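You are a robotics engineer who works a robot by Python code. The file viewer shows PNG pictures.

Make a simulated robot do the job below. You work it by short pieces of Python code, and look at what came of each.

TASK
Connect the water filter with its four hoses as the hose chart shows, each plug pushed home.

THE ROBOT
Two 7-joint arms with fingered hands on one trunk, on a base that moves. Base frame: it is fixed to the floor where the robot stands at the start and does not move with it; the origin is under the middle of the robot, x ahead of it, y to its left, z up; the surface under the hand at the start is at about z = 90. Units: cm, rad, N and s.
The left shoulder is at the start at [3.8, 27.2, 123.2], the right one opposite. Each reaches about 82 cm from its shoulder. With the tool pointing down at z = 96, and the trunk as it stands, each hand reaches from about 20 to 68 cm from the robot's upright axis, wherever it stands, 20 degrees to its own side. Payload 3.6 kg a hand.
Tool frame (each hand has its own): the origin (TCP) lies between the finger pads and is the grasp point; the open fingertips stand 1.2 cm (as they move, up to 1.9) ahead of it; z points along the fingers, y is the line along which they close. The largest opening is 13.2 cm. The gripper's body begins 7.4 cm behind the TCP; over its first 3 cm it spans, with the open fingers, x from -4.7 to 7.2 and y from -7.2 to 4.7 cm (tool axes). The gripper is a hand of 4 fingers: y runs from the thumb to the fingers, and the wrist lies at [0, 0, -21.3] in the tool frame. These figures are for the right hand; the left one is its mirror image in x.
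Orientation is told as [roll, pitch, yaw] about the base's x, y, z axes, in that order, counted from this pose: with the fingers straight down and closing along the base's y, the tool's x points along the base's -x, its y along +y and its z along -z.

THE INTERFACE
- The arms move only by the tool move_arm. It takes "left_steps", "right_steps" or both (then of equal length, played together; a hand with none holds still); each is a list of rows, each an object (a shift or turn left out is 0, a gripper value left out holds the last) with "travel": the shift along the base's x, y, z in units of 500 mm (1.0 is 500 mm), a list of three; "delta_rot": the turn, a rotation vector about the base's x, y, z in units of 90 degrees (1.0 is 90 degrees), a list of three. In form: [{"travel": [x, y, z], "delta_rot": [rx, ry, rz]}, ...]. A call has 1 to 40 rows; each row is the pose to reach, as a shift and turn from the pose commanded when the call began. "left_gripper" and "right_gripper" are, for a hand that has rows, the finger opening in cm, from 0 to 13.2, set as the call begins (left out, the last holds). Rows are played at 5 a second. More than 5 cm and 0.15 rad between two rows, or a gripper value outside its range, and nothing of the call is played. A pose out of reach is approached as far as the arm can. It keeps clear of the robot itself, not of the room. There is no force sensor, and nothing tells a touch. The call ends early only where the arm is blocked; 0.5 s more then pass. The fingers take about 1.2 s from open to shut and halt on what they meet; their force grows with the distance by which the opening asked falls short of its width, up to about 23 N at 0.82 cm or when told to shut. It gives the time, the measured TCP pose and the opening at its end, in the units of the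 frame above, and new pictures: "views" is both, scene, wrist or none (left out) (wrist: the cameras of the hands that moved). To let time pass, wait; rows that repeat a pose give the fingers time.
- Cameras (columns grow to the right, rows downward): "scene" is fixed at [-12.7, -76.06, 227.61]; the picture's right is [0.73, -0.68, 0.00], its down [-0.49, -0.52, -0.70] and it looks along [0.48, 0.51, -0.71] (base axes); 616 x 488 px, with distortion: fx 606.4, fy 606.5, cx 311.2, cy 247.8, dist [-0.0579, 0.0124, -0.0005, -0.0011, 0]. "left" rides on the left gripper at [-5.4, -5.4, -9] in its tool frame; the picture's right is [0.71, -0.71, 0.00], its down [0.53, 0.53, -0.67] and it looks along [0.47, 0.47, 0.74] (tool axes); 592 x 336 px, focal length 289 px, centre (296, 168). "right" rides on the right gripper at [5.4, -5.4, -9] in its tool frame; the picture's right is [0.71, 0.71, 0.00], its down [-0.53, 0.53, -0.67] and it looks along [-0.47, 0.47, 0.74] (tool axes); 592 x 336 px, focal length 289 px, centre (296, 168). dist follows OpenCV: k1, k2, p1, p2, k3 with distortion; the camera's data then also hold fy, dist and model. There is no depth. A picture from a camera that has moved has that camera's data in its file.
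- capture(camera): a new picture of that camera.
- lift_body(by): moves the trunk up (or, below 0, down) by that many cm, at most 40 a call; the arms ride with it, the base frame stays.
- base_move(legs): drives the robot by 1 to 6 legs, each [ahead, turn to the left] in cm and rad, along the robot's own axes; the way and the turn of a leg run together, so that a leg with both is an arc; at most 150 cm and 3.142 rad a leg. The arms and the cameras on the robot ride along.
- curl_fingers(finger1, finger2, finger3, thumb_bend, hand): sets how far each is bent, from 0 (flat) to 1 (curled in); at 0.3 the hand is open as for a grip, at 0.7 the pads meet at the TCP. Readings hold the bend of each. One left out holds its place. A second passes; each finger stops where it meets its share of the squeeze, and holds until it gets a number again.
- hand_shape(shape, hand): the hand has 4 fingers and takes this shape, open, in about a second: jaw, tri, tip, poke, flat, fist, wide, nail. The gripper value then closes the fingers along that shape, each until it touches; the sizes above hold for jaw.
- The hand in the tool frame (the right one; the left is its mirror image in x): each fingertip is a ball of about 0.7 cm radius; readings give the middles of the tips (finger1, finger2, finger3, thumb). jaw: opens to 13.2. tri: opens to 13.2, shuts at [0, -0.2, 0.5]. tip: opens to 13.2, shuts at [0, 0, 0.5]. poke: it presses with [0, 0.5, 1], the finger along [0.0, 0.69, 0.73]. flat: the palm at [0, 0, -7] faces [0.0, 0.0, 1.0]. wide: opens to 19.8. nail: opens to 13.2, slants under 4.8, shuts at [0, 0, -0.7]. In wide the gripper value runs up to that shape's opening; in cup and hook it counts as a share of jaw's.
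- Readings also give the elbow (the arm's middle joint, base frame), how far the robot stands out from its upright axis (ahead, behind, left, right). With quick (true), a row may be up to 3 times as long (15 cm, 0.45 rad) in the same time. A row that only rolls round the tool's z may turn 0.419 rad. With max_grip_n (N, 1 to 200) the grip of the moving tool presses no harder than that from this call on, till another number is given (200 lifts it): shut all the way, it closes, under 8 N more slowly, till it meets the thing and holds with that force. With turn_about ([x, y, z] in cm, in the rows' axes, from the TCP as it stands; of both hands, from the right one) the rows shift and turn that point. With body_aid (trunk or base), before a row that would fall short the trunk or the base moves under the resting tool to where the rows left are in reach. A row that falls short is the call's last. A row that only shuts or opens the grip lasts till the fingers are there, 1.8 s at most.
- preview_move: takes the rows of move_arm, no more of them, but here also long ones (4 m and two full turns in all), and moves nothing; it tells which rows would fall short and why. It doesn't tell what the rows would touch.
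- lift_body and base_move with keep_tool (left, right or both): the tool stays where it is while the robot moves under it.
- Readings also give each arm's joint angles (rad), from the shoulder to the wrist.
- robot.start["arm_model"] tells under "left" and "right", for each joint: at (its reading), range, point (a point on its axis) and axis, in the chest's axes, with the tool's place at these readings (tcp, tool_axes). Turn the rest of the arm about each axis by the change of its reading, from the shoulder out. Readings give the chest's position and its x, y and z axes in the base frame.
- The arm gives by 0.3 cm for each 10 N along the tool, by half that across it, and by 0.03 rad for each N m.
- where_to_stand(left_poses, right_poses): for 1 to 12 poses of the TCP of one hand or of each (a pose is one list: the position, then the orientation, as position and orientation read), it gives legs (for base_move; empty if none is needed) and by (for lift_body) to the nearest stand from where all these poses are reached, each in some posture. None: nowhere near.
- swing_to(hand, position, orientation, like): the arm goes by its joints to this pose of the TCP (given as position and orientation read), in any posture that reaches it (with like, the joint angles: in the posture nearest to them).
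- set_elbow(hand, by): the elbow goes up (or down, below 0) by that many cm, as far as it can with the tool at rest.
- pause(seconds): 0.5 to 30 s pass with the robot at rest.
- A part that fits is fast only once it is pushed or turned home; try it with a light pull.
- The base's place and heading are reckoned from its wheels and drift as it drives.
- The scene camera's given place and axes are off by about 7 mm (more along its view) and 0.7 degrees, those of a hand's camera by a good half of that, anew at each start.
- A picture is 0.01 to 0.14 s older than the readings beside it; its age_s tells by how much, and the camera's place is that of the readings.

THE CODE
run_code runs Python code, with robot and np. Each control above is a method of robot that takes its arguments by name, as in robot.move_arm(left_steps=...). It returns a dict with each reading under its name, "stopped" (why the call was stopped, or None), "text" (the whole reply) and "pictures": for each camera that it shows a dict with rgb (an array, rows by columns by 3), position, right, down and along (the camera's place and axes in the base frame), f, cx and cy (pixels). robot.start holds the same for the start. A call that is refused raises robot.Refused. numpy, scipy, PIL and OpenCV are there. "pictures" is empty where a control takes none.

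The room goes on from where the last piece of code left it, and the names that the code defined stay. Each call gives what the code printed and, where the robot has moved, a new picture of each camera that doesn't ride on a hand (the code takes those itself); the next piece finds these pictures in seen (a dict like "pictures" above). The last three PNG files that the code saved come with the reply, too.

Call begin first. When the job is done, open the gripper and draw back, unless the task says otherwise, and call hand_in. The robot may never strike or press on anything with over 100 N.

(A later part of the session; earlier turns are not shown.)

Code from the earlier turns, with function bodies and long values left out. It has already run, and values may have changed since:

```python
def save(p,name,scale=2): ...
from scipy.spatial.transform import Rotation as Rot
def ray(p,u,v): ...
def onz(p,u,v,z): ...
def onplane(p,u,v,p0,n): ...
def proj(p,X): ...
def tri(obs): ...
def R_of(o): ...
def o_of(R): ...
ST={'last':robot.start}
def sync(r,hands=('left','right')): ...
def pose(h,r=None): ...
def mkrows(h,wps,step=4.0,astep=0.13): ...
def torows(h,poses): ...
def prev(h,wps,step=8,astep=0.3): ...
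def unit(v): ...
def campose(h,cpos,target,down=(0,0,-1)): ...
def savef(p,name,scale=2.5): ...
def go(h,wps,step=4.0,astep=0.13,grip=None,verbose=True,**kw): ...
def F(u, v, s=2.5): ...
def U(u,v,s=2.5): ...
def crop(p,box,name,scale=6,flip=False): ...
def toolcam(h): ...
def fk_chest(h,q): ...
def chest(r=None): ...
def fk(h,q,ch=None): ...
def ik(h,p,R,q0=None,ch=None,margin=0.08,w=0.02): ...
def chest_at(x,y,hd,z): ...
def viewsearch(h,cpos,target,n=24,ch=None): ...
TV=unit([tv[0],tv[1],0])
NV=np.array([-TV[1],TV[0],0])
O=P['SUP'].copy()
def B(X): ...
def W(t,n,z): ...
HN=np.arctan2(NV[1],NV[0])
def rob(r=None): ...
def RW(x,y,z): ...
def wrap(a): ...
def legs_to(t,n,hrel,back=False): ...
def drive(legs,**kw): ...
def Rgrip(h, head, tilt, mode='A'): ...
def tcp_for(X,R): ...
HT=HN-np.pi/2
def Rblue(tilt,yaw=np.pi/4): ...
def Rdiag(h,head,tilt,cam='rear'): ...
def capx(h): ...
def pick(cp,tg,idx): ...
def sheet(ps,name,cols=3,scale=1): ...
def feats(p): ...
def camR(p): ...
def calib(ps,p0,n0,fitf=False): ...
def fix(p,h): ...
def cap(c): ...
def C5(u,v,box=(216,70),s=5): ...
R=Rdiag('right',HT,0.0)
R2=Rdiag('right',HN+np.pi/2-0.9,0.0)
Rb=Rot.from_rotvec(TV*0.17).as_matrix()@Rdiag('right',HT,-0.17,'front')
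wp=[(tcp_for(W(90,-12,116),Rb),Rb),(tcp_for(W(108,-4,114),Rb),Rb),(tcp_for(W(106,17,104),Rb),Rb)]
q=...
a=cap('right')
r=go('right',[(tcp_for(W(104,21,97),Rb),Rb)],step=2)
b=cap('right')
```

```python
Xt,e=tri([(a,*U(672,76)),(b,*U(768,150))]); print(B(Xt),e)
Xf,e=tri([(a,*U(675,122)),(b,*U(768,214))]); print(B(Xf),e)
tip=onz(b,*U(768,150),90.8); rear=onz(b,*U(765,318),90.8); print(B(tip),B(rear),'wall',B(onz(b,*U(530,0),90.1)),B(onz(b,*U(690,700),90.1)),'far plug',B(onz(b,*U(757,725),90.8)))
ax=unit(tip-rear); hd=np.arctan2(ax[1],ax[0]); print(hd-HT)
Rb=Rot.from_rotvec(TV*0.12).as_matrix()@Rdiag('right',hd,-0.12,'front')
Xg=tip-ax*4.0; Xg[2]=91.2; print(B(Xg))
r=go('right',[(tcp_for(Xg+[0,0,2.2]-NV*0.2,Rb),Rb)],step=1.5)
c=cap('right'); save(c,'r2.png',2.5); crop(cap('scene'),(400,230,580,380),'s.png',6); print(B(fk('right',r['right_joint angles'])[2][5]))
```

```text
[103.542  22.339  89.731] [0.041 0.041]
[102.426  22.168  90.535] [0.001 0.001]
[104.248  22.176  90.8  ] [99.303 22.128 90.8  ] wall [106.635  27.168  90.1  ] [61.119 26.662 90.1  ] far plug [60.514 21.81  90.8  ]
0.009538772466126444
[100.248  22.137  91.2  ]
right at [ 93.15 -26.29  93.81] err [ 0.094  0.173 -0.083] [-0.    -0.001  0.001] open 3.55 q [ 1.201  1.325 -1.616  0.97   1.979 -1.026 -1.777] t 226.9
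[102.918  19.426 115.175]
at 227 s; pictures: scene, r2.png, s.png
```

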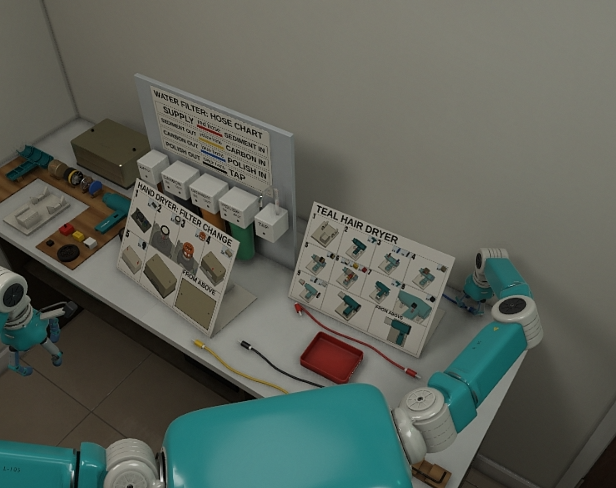

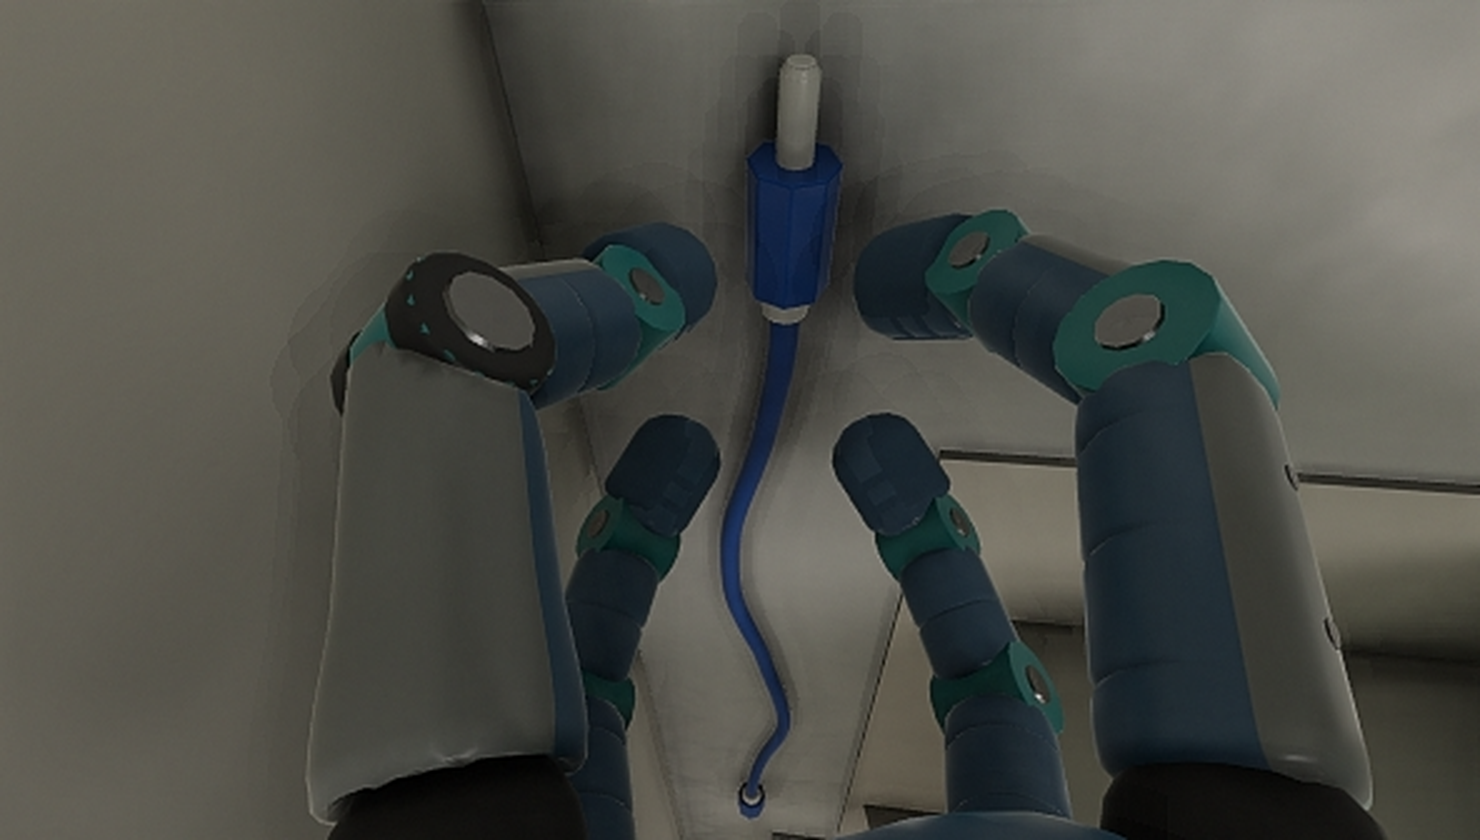

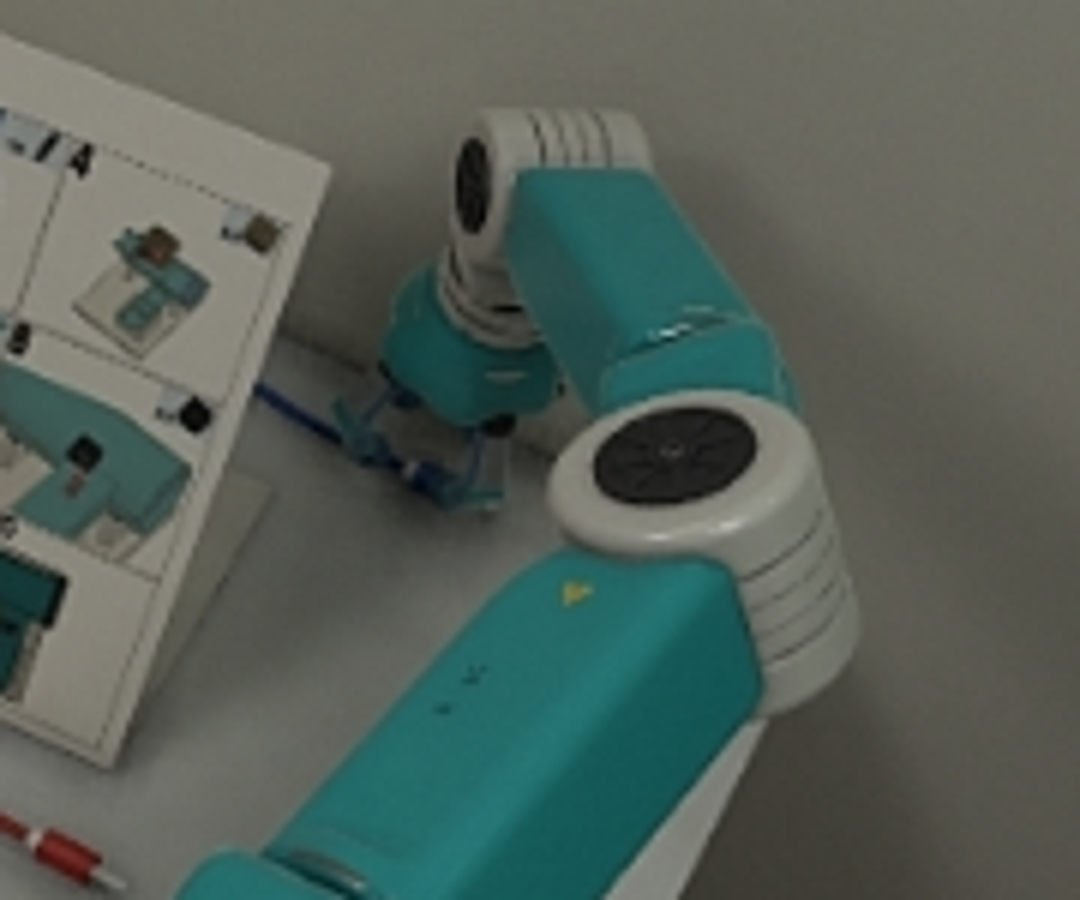

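```python
Xg[2]=91.25
r=go('right',[(tcp_for(Xg-NV*0.15,Rb),Rb)],step=0.7)
r=go('right',[(tcp_for(Xg-NV*0.15-[0,0,0.15],Rb),Rb)],grip=0); r=robot.pause(seconds=0.7); ST['last']=r
print(r['right_fingertips'],r['right_bend'],r['right_opening'])
b=cap('right')
r=go('right',[(tcp_for(Xg+[0,0,2.5]-NV*0.5+TV*1,Rb),Rb)],step=0.8); print(r['right_fingertips'],r['right_bend'],r['right_opening'])
c=cap('right')
for p_,n in ((b,'r2.png'),(c,'r3.png')): crop(p_,(216,40,416,230),n,5)
```

```text
right at [ 93.18 -26.35  91.75] err [0.075 0.102 0.007] [-0.    -0.001  0.001] open 3.55 q [ 1.154  1.29  -1.604  0.932  1.984 -0.993 -1.796] t 228.0
right at [ 93.17 -26.44  91.58] err [ 0.065  0.012 -0.013] [-0.    -0.001  0.001] open 2.3 q [ 1.152  1.29  -1.604  0.935  1.984 -0.991 -1.792] t 228.6
[[1.77, 0.0, 0.37], [0.01, 0.99, 0.49], [-1.1, -0.09, 0.47], [-0.01, -1.65, 0.47]] [0.64, 0.68, 0.68, 0.63] 1.96
right at [ 93.04 -27.34  94.23] err [ 0.05   0.165 -0.013] [-0.    -0.001  0.001] open 1.92 q [ 1.183  1.363 -1.592  1.014  1.962 -1.025 -1.77 ] t 230.9
[[1.52, -0.02, 0.27], [-0.06, 0.85, 0.51], [-1.07, 0.02, 0.4], [-0.02, -1.54, 0.37]] [0.66, 0.69, 0.69, 0.63] 1.92
at 231 s; pictures: scene, r2.png, r3.png
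```

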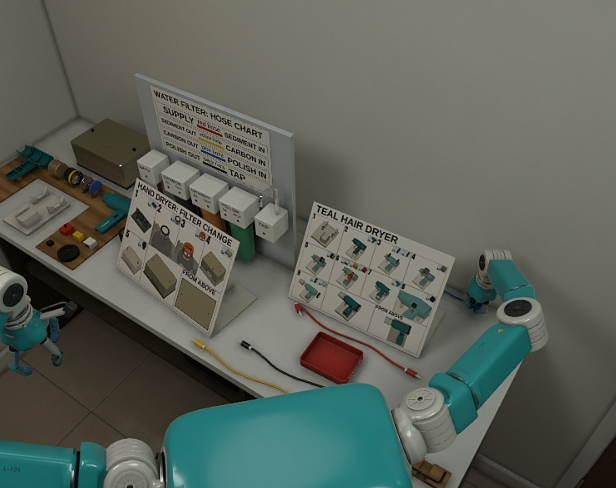

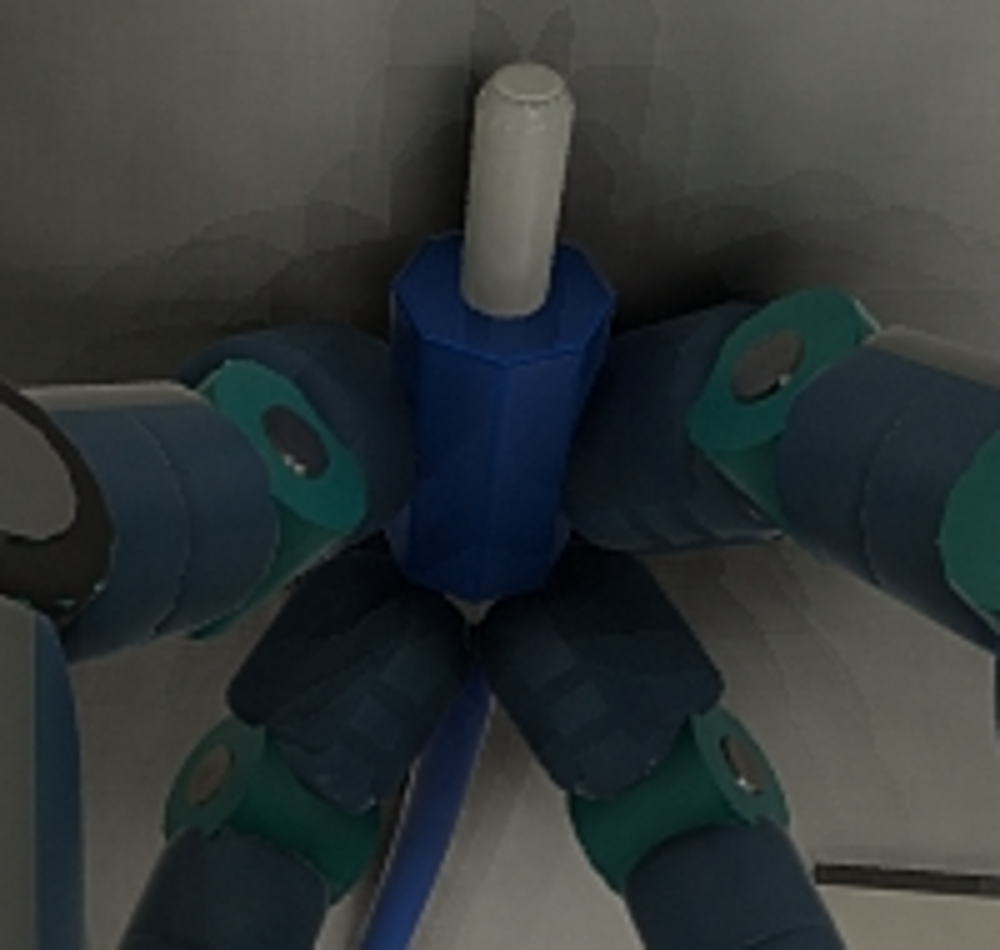

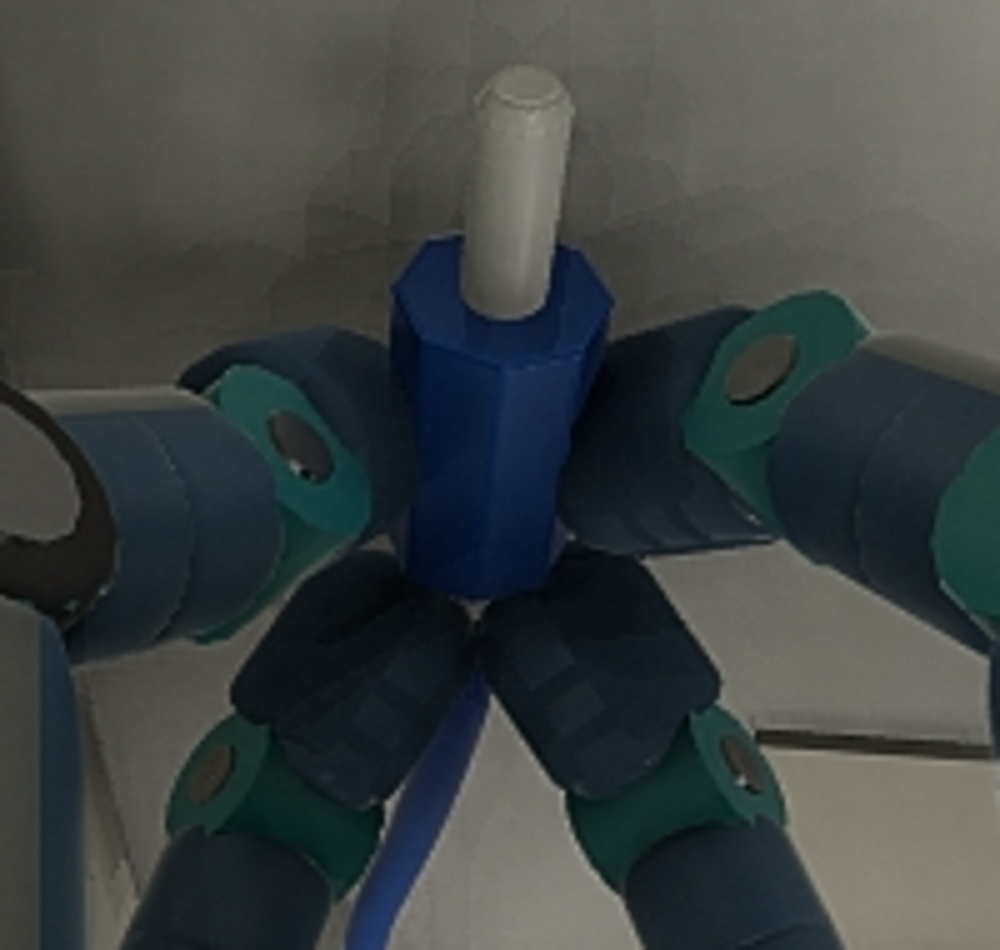

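```python
Rb2=Rot.from_rotvec(TV*0.35).as_matrix()@Rdiag('right',HT,0.1,'front')
wp=[(tcp_for(W(112,20.5,98),Rb),Rb),(tcp_for(W(120,20,110),Rb2),Rb2),(tcp_for(W(122,18,122),Rb2),Rb2),(tcp_for(W(120,12,131),Rb2),Rb2)]
rr=prev('right',wp)
if 'every row' in rr['text']:
    r=go('right',wp,step=1.5); print(r['right_fingertips'],B(r['right_elbow']))
    r=robot.pause(seconds=1); ST['last']=r
    save(cap('right'),'r.png',2)
```

```text
every row is in reach
right fingertips at the last pose, as now bent (base frame): [[87.1, -49.0, 130.9], [87.3, -47.3, 130.7], [88.4, -46.9, 131.2], [89.2, -48.6, 131.6]]
right at [ 87.81 -47.69 131.4 ] err [ 0.104  0.178 -0.067] [-0.     0.    -0.002] open 1.92 q [ 1.621  2.    -1.096  1.477  1.529 -1.913 -1.744] t 238.4
[[1.52, -0.02, 0.27], [0.03, 0.95, 0.43], [-1.07, 0.02, 0.4], [-0.02, -1.54, 0.37]] [131.643 -15.21  135.53 ]
at 240 s; pictures: scene, r.png
```

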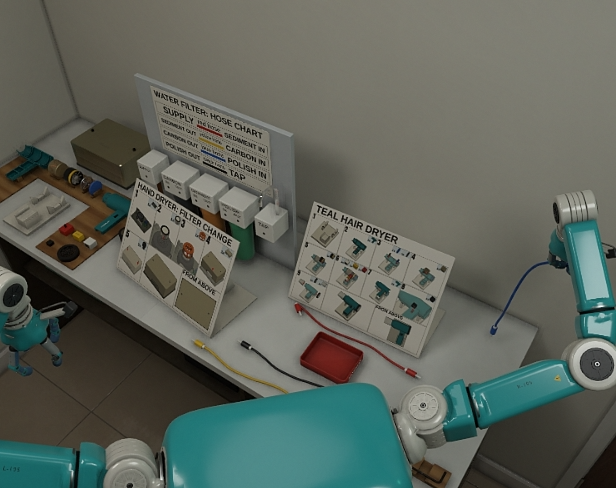

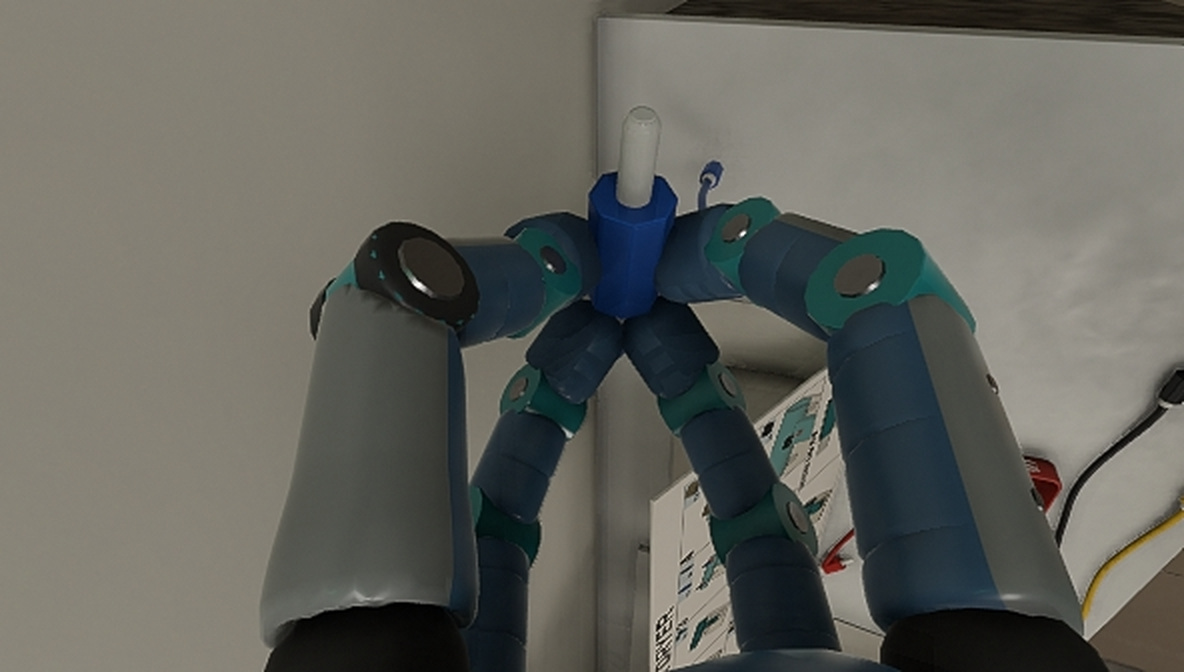

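```python
r=robot.lift_body(by=8,keep_tool='right'); sync(r); print(r['right_position'],r['chest position'],r['stopped'])
def Rf(hrel,tilt=0.0): return Rdiag('right',HN+hrel,tilt,'front')
wp=[(tcp_for(W(116,0,130),Rf(-np.pi/2)),Rf(-np.pi/2)),(tcp_for(W(108,-5,130),Rf(-np.pi)),Rf(-np.pi)),(tcp_for(W(90,-12,130),Rf(-1.5*np.pi)),Rf(-1.5*np.pi))]
Rl=Rf(np.pi/2,-0.05)
wp2=[(tcp_for(W(*x),Rl),Rl) for x in [(88,-15,126),(80,-21,120),(68,-23,108),(58,-19,96),(55,-17,91.3)]]
rr=prev('right',wp+wp2)
```

```text
[87.88, -47.85, 131.41] [14.03, -38.12, 130.72] None
right hand would fall short: row 24 (row 24: the arm is stretched; short by 2.7 cm and 0.0 rad; the last pose is in reach with the trunk moved by -10.0 cm; with body_aid the robot looks for a place from which the rows are in reach)
right fingertips at the last pose, as now bent (base frame): [[45.6, 10.3, 91.5], [45.6, 8.5, 91.5], [44.3, 8.2, 91.5], [43.5, 9.9, 91.4]]
at 242 s; pictures: scene
```

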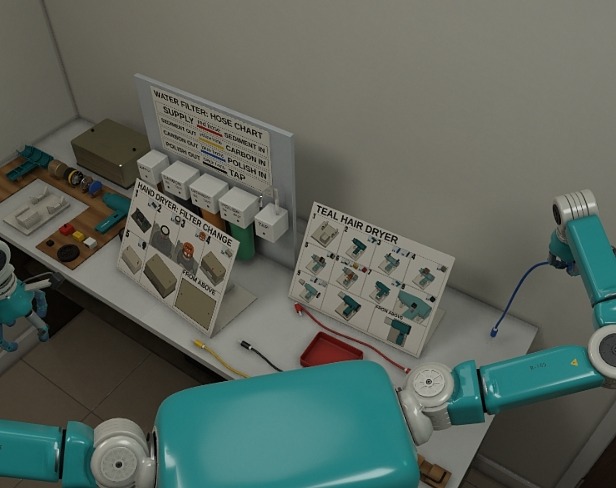

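```python
r=go('right',wp,step=1.8,astep=0.1); r=robot.pause(seconds=1.5); ST['last']=r
crop(cap('scene'),(260,230,560,450),'s1.png',4)
r=go('right',wp2[:3],step=1.3); print(r['right_fingertips'])
crop(cap('scene'),(220,230,520,450),'s2.png',4); save(cap('right'),'r.png',2)
```

```text
right at [ 57.62 -23.94 130.44] err [-0.104  0.139 -0.06 ] [ 0.003 -0.002  0.004] open 1.92 q [ 1.726  1.457 -1.14   2.051  2.08  -1.778  2.625] t 250.9
right at [ 41.91  -4.95 108.48] err [-0.121  0.161 -0.019] [-0.002  0.003  0.003] open 1.92 q [ 1.548  0.576 -1.435  1.637  1.649 -1.447  2.934] t 259.6
[[1.52, -0.02, 0.27], [-0.03, 0.66, 0.43], [-1.06, 0.0, 0.56], [0.01, -1.61, 0.41]]
at 261 s; pictures: scene, s1.png, s2.png, r.png
```

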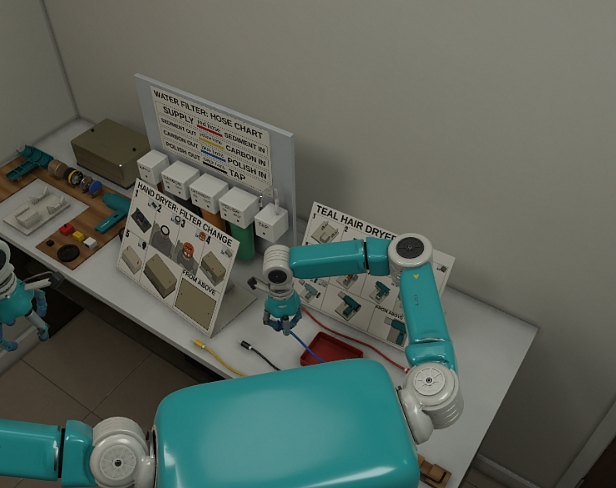

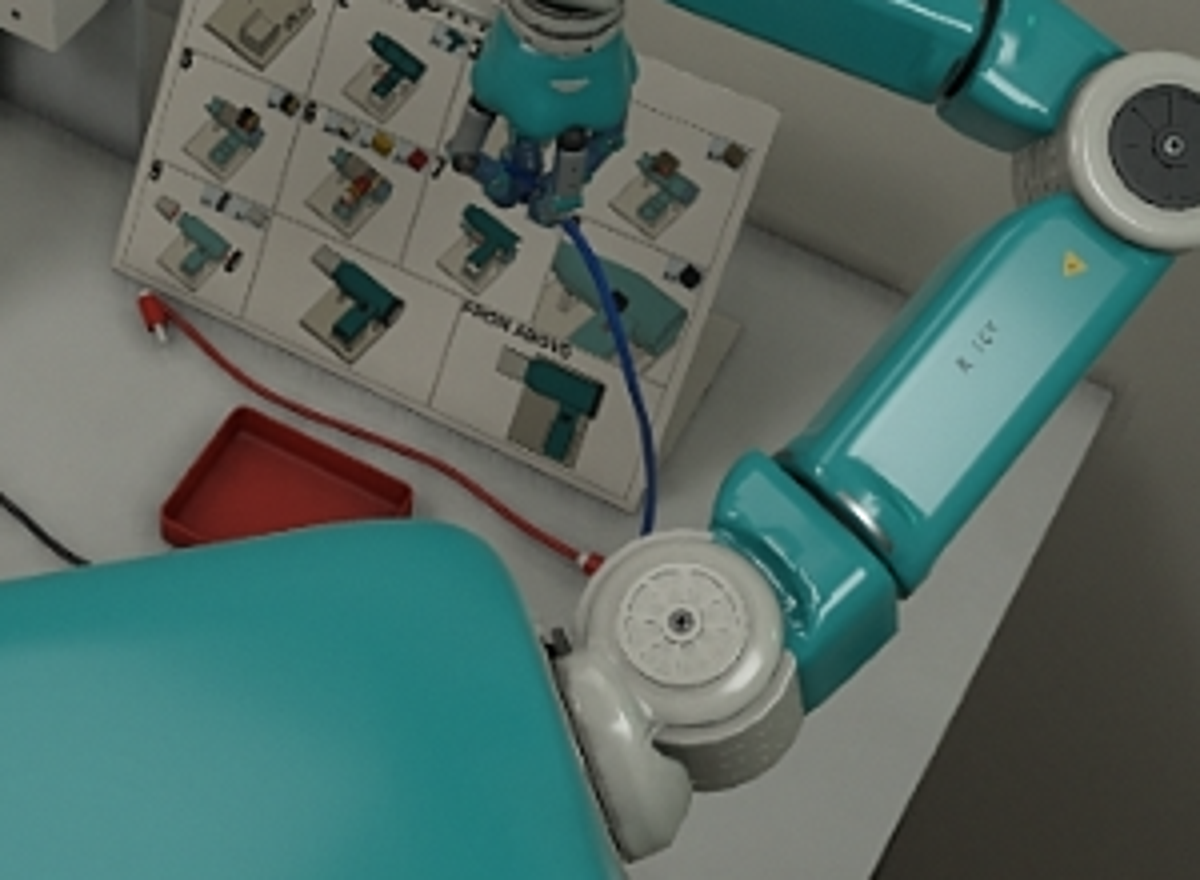

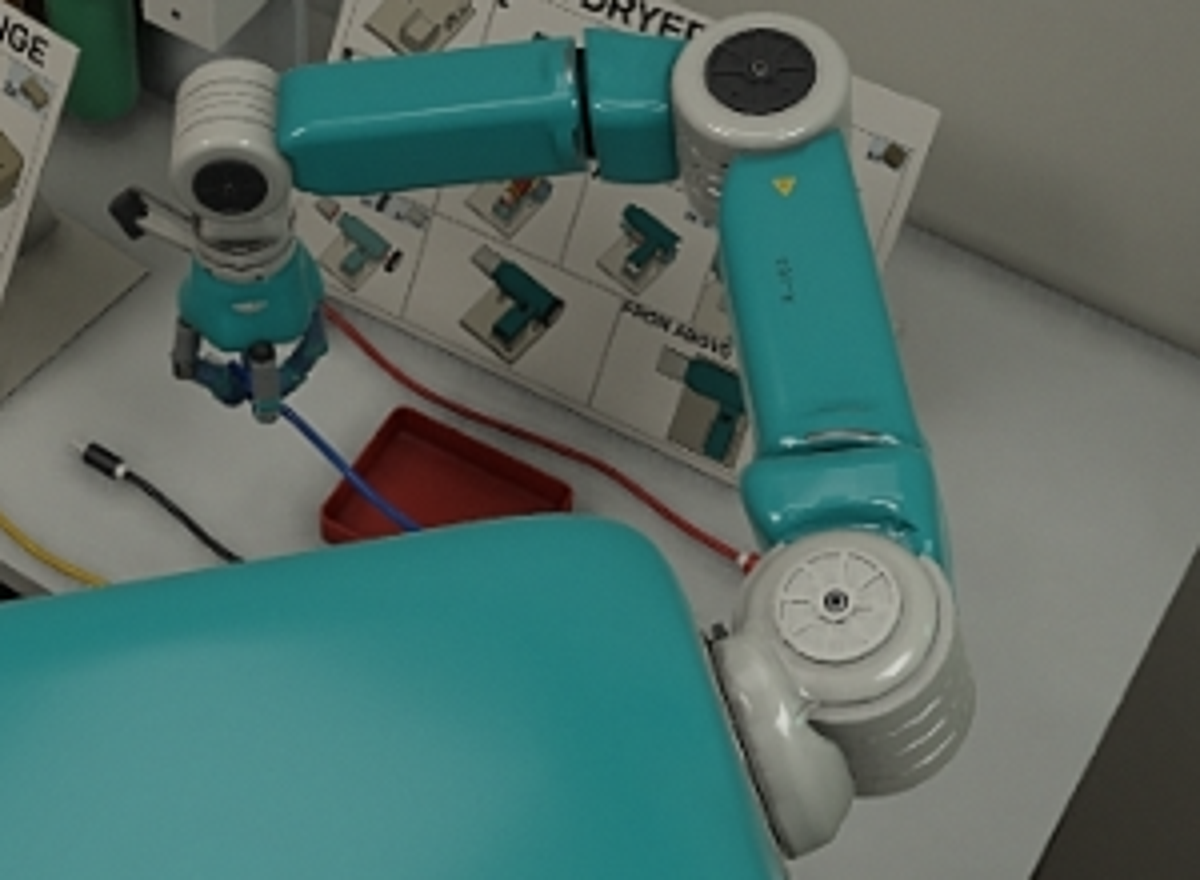

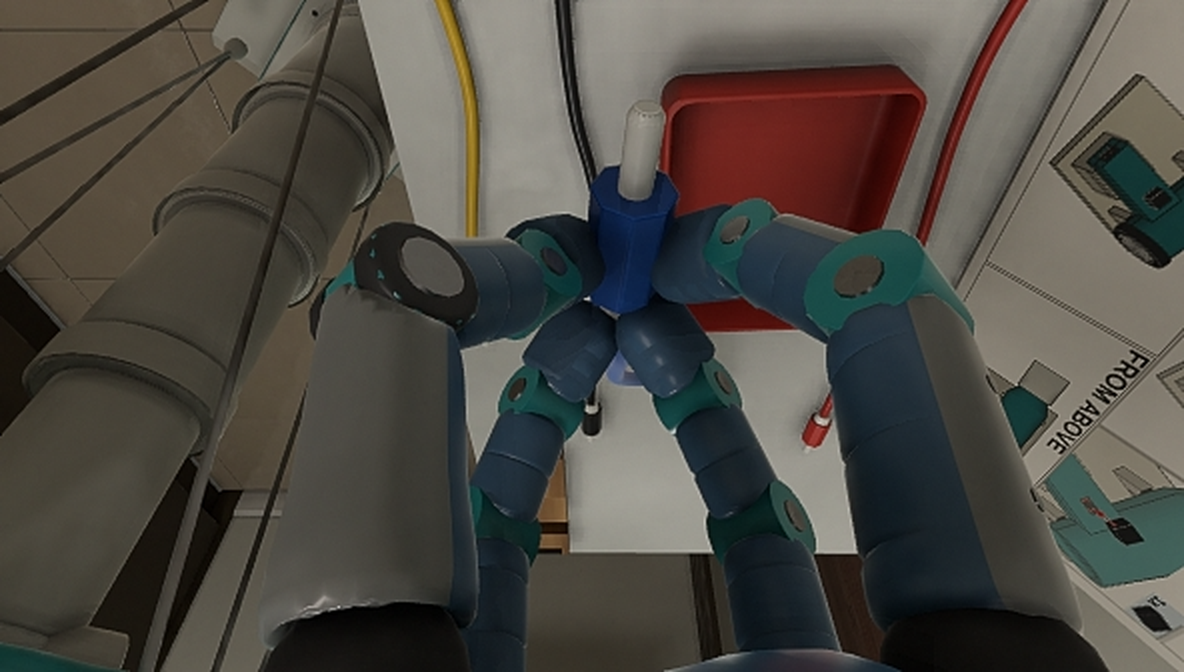

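```python
r=robot.lift_body(by=-8,keep_tool='right'); sync(r)
Rl=Rf(np.pi/2+0.1,-0.1)
r=go('right',[(tcp_for(W(*x),Rl),Rl) for x in [(60,-21,98),(57,-18,91.2)]],step=1.3)
r=go('right',[(None,None)],grip=4)
r=go('right',[(tcp_for(W(59,-18,104),Rl),Rl),(tcp_for(W(66,-20,122),Rl),Rl)],step=3)
r=go('right',[(None,None)],grip=12)
a=cap('right'); save(a,'r.png',2)
```

```text
right at [44.17  6.63 91.78] err [-0.234 -0.128  0.082] [-0.002 -0.001 -0.004] open 1.93 q [ 1.482  0.08  -1.461  0.607  1.611 -1.449  2.292] t 269.6
right at [44.2   6.62 91.8 ] err [-0.204 -0.138  0.102] [-0.001  0.003 -0.008] open 4.01 q [ 1.482  0.082 -1.463  0.614  1.611 -1.447  2.295] t 270.9
right at [ 44.48  -2.69 122.51] err [-0.01  -0.228  0.012] [-0.001  0.001 -0.004] open 3.95 q [ 1.965  0.606 -1.379  1.271  2.023 -1.794  2.59 ] t 273.8
right at [ 44.52  -2.62 122.61] err [ 0.03  -0.158  0.112] [ 0.     0.001 -0.006] open 11.91 q [ 1.965  0.604 -1.379  1.265  2.023 -1.796  2.588] t 275.3
at 275 s; pictures: scene, r.png
```

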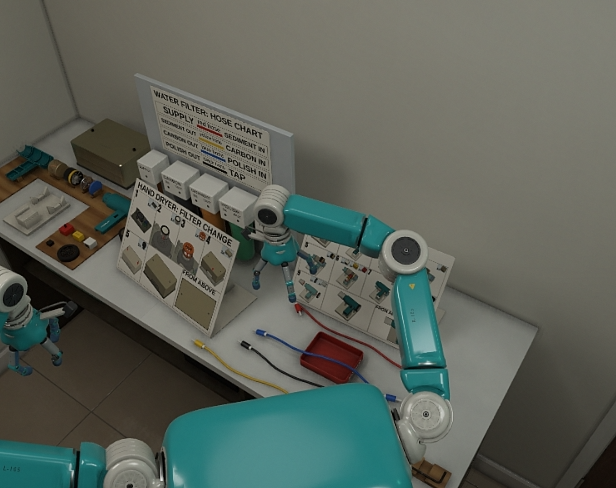

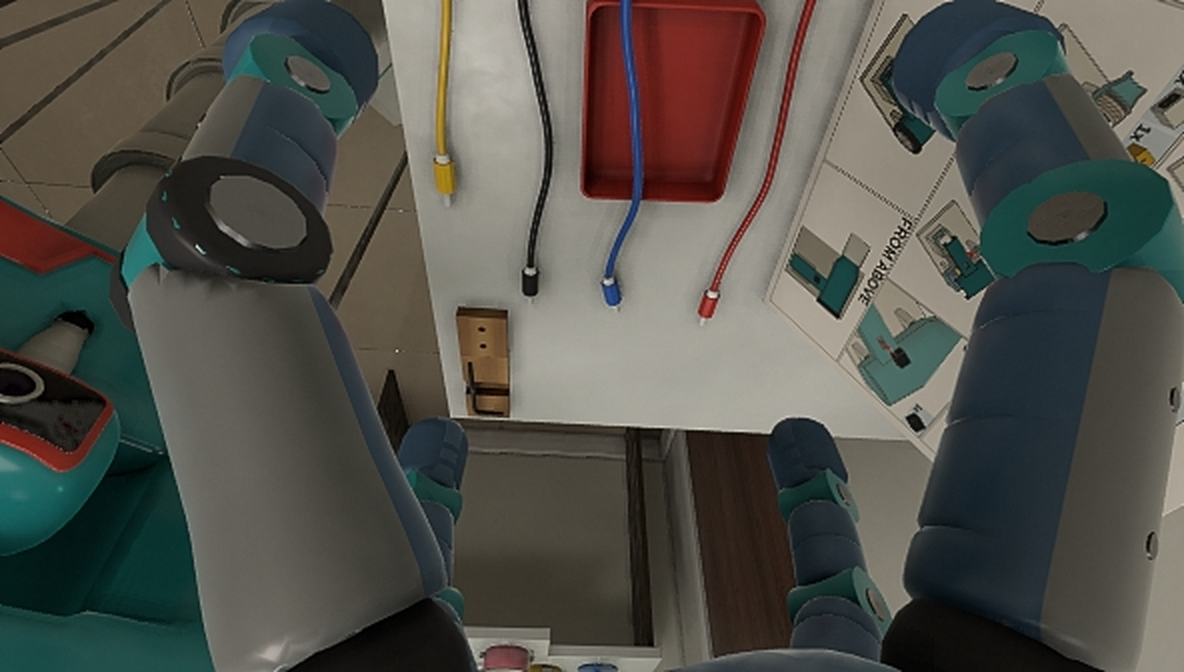

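```python
for n,(u,v),z in [('furn',(402,437),0),('farwall',(560,452),0),('bluetip',(616,311),90.8),('redtip',(701,324),90.8),('holder',(508,310),92),('holder2',(510,415),92),('end',(700,429),90.1)]: print(n,B(onz(a,*U(u,v,2),z)))
r=robot.lift_body(by=8); sync(r)
hd0=rob()[2]
Rc=Rdiag('right',hd0,0.0,'rear')
r=go('right',[(RW(40,-30,130),Rc)],grip=7)
r=drive([[-4,0],[0,float(HN+np.pi/2-hd0)]])
print(B(r['right_position']),B(r['right_elbow']))
```

```text
furn [272.954 -80.759   0.   ]
farwall [278.936 -14.147   0.   ]
bluetip [ 97.848 -15.203  90.8  ]
redtip [98.898 -6.461 90.8  ]
holder [ 97.463 -25.613  92.   ]
holder2 [115.132 -25.601  92.   ]
end [118.882  -1.719  90.1  ]
right at [ 60.28 -19.92 130.16] err [ 0.003 -0.032  0.16 ] [0.003 0.003 0.003] open 7.01 q [ 1.593  1.332 -1.025  1.881  1.965 -1.852  0.195] t 281.1
stopped None robot B [ 96.712 -57.889] hrel 1.579 t 284.6 [45.0, 26.1, 63.6, 57.9]
[ 57.122 -28.048 130.22 ] [ 74.391  -6.494 142.28 ]
at 285 s; pictures: scene
```

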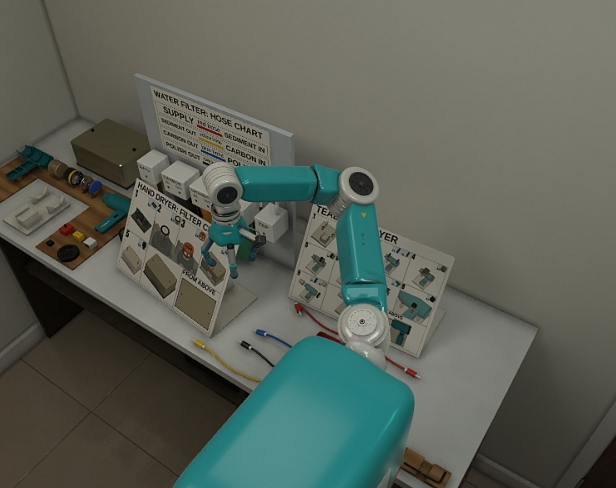

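```python
r=drive([[25,0]])
sTL=W(5.0,-7.0,116.2); sTR=W(46.7,-11.25,116.3); sc=(sTL+sTR)/2
sd=unit((sTR-sTL)*[1,1,0]); sn=np.array([-sd[1],sd[0],0]); shead=np.arctan2(-sd[1],-sd[0])
def Rsign(lean,dyaw=0.0):
    # lean>0: the wrist leans towards the sign's back
    return Rot.from_rotvec([0,0,dyaw]).as_matrix()@Rot.from_rotvec(-sd*lean).as_matrix()@Rdiag('right',shead,0.0,'rear')
print(Rsign(0.2)[:,2]@sn)
q=r['right_joint angles']
for X,l in [(sc+[0,0,8],0.2),(sc-sn*1.3-[0,0,2.3],0.2),(W(26,-20,122),-0.1)]:
    q,e=ik('right',tcp_for(X,Rsign(l)),Rsign(l),q0=q); pts=fk('right',q)[2]; print(round(e,2),q,'el',B(pts[3]),'wr',B(pts[5]))
a=cap('right'); savef(a,'r.png',2.5)
```

```text
stopped None robot B [ 71.773 -58.169] hrel 1.58 t 287.0 [45.0, 25.3, 63.6, 57.9]
-0.19866933079506127
0.0 [ 1.33   1.523 -1.074  1.363  1.931 -1.716 -0.471] el [ 54.455  -2.634 139.294] wr [ 26.293  -4.817 145.608]
0.0 [ 1.142  1.509 -1.13   1.485  1.901 -1.456 -0.454] el [ 54.782  -1.917 136.29 ] wr [ 26.161  -6.11  135.308]
0.0 [ 1.458  1.339 -1.166  1.7    1.722 -1.767  0.013] el [ 49.288  -5.803 139.49 ] wr [ 25.782 -22.163 143.684]
at 287 s; pictures: scene, r.png
```

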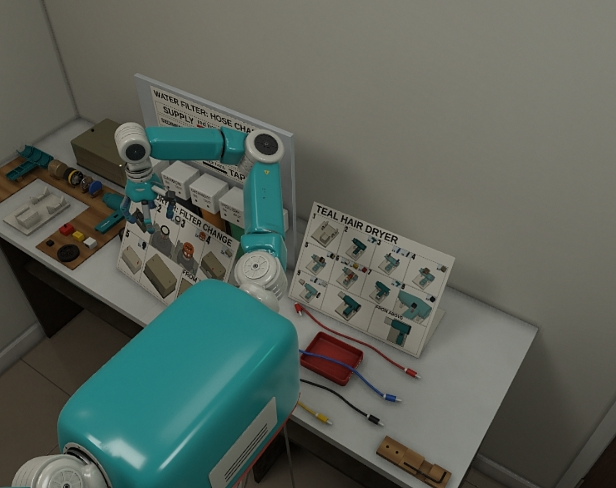

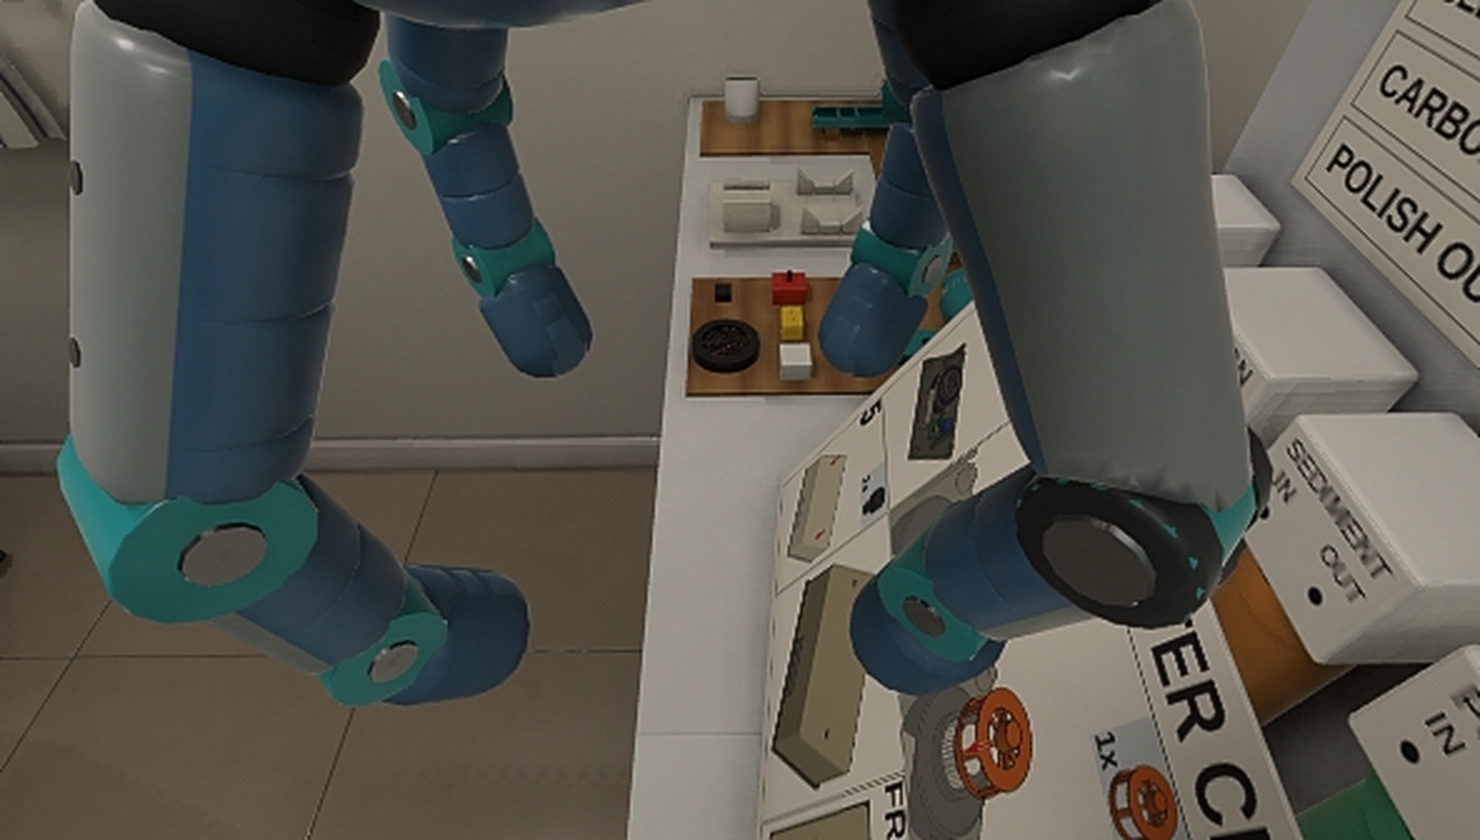

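```python
print(B(onz(a,*F(1315,596),109.95)),B(onz(a,*F(1410,751),109.95)),'expected 25.1, 31.7')
R=Rsign(0.2)
r=go('right',[(tcp_for(sc+[0,0,9]-sn*2,R),R)],step=3,grip=6)
b=cap('right'); savef(b,'r.png',2.5); print(B(r['right_elbow']))
```

```text
[ 23.442  -2.384 109.95 ] [ 29.992  -2.227 109.95 ] expected 25.1, 31.7
right at [ 44.16  38.91 125.52] err [ 0.02   0.089 -0.22 ] [-0.005  0.001  0.006] open 5.77 q [ 1.318  1.499 -1.002  1.398  1.918 -1.754 -0.405] t 288.9
[ 53.927  -2.751 138.84 ]
at 289 s; pictures: scene, r.png
```

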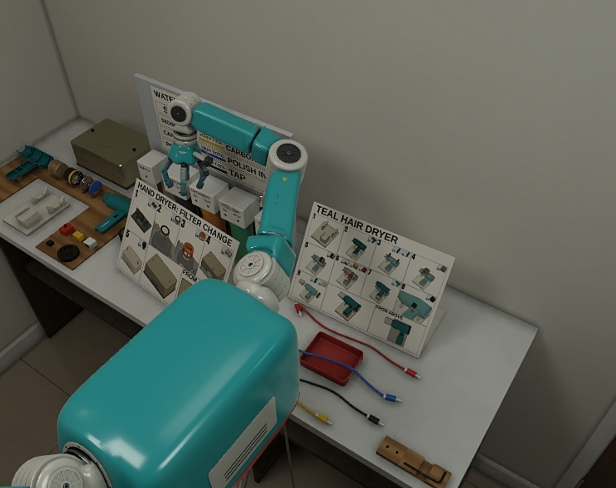

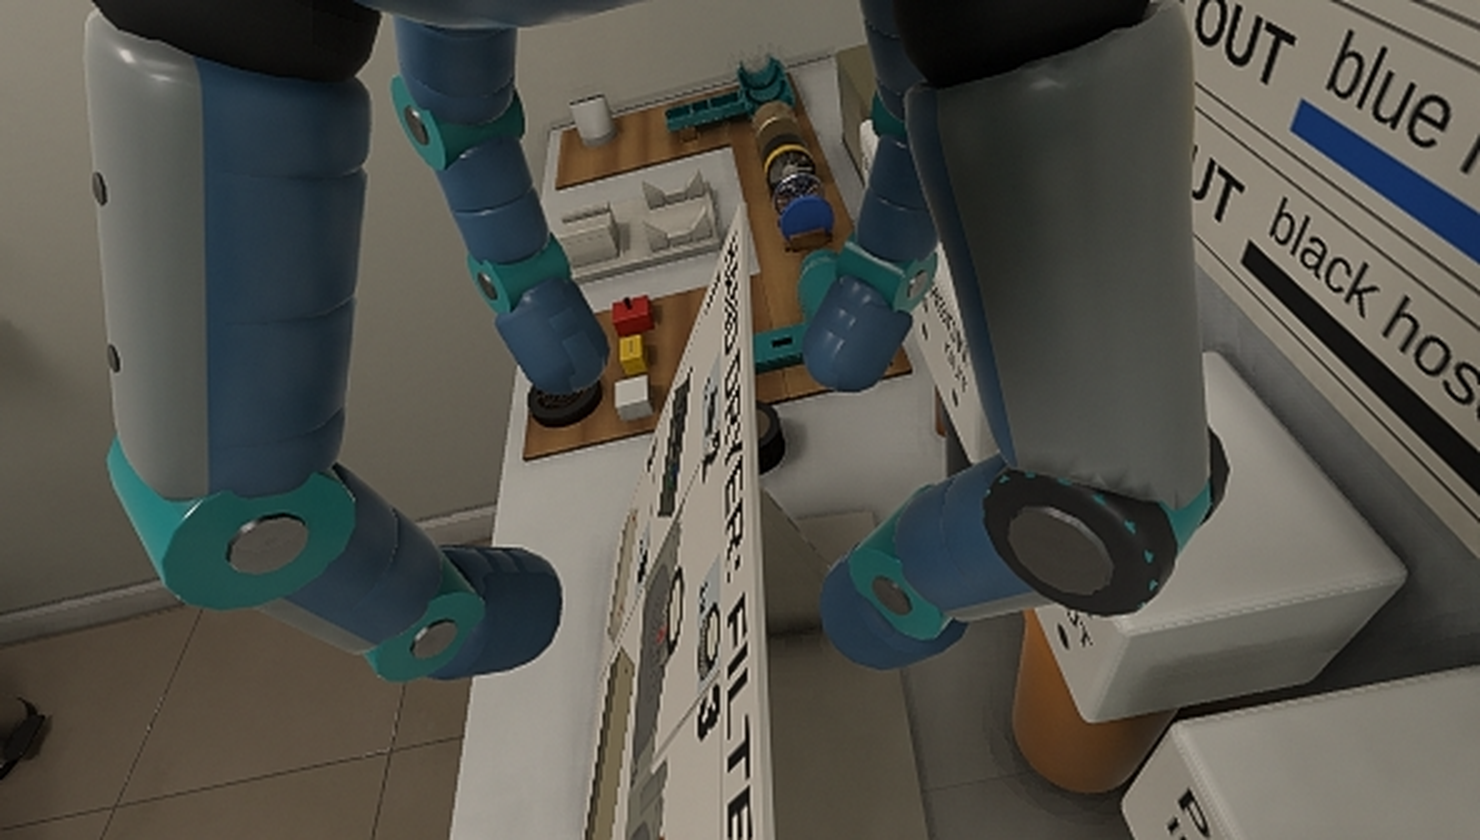

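```python
O=O+TV*(-1.68)+NV*(-2.3)
e1_=onz(b,*F(741,203),116.25); e2_=onz(b,*F(768,838),116.25); print(B(e1_),B(e2_),B(onz(b,*F(1063,636),109.95)),tri([(a,*F(1315,596)),(b,*F(1063,636))]),B(tri([(a,*F(1315,596)),(b,*F(1063,636))])[0]))
print('board edge',B(onz(b,*F(524,459),90.6)),B(onz(b,*F(912,374),90.6)),'black thing',B(onz(b,*F(770,470),90.2)),'foot BL',B(onz(b,*F(874,513),90.3)))
sd=unit((e2_-e1_)*[1,1,0]); sn=np.array([-sd[1],sd[0],0]); shead=np.arctan2(-sd[1],-sd[0]); sc=e1_+sd*21.0; print(B(sc),np.arctan2(sn[1],sn[0])-HN, 'robot',B([*rob()[:2],0]))
```

```text
[  4.813  -7.687 116.25 ] [ 30.844  -9.688 116.25 ] [ 24.948  -0.143 109.95 ] (array([ 51.966,  42.958, 110.039]), array([0.087, 0.087])) [ 25.076  -0.157 110.039]
board edge [ -6.493 -30.879  90.6  ] [-6.724  2.578 90.6  ] black thing [ -0.201 -10.222  90.2  ] foot BL [ 5.625 -3.374 90.3  ]
[ 25.752  -9.296 116.25 ] -0.07670229338184043 robot [ 73.453 -55.869   0.   ]
at 289 s; pictures: none, as the robot has not moved
```

```python
R=Rsign(0.22)
G=sc-sn*1.4; G[2]=113.85
r=go('right',[(tcp_for(sc+[0,0,3]+sn*0.8,R),R),(tcp_for(G,R),R)],step=1.5,grip=6)
s0=cap('right')
r=go('right',[(None,None)],grip=0,max_grip_n=200); r=robot.pause(seconds=1.0); ST['last']=r
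print(r['right_fingertips'],r['right_opening'],r['right_position'])
s1=cap('right')
PIV=G-sn*13.8; PIV[2]=90.1
def tipped(phi,G=G,PIV=PIV,R=R,sd=sd):
    Q=Rot.from_rotvec(sd*phi).as_matrix(); X=PIV+Q@(G-PIV); return X,Q@R
print(B(tipped(0.3)[0]),tipped(0.3)[1][:,2]@sn)
wp=[(tcp_for(*tipped(ph)),tipped(ph)[1]) for ph in np.linspace(0.03,0.3,10)]
r=go('right',wp,step=1.0); print(r['right_fingertips'])
s2=cap('right'); savef(s1,'r1.png',2); savef(s2,'r2.png',2); crop(cap('scene'),(80,130,320,370),'s.png',4)
```

```text
right at [ 41.83  40.02 114.17] err [-0.11  -0.019 -0.168] [ 0.001 -0.003  0.006] open 5.77 q [ 1.129  1.431 -1.068  1.461  1.869 -1.485 -0.429] t 291.1
right at [ 41.88  40.07 114.16] err [-0.06   0.031 -0.178] [ 0.002 -0.001  0.006] open 0.56 q [ 1.129  1.431 -1.066  1.459  1.871 -1.484 -0.433] t 293.4
[[1.02, 0.05, 0.55], [0.01, 0.93, 0.49], [-0.7, 0.01, 0.55], [0.02, -0.75, 0.48]] 0.5 [41.86, 40.05, 114.14]
[ 25.059 -18.305 116.867] 0.07991469396917257
right at [ 34.08  38.9  117.35] err [-0.165  0.034 -0.016] [-0.005  0.013  0.003] open 0.44 q [ 1.351  1.262 -1.157  1.63   1.648 -1.672 -0.042] t 296.9
[[0.94, -0.02, 0.51], [0.01, 0.93, 0.49], [-0.7, 0.01, 0.55], [0.02, -0.75, 0.48]]
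at 297 s; pictures: scene, r1.png, r2.png, s.png
```

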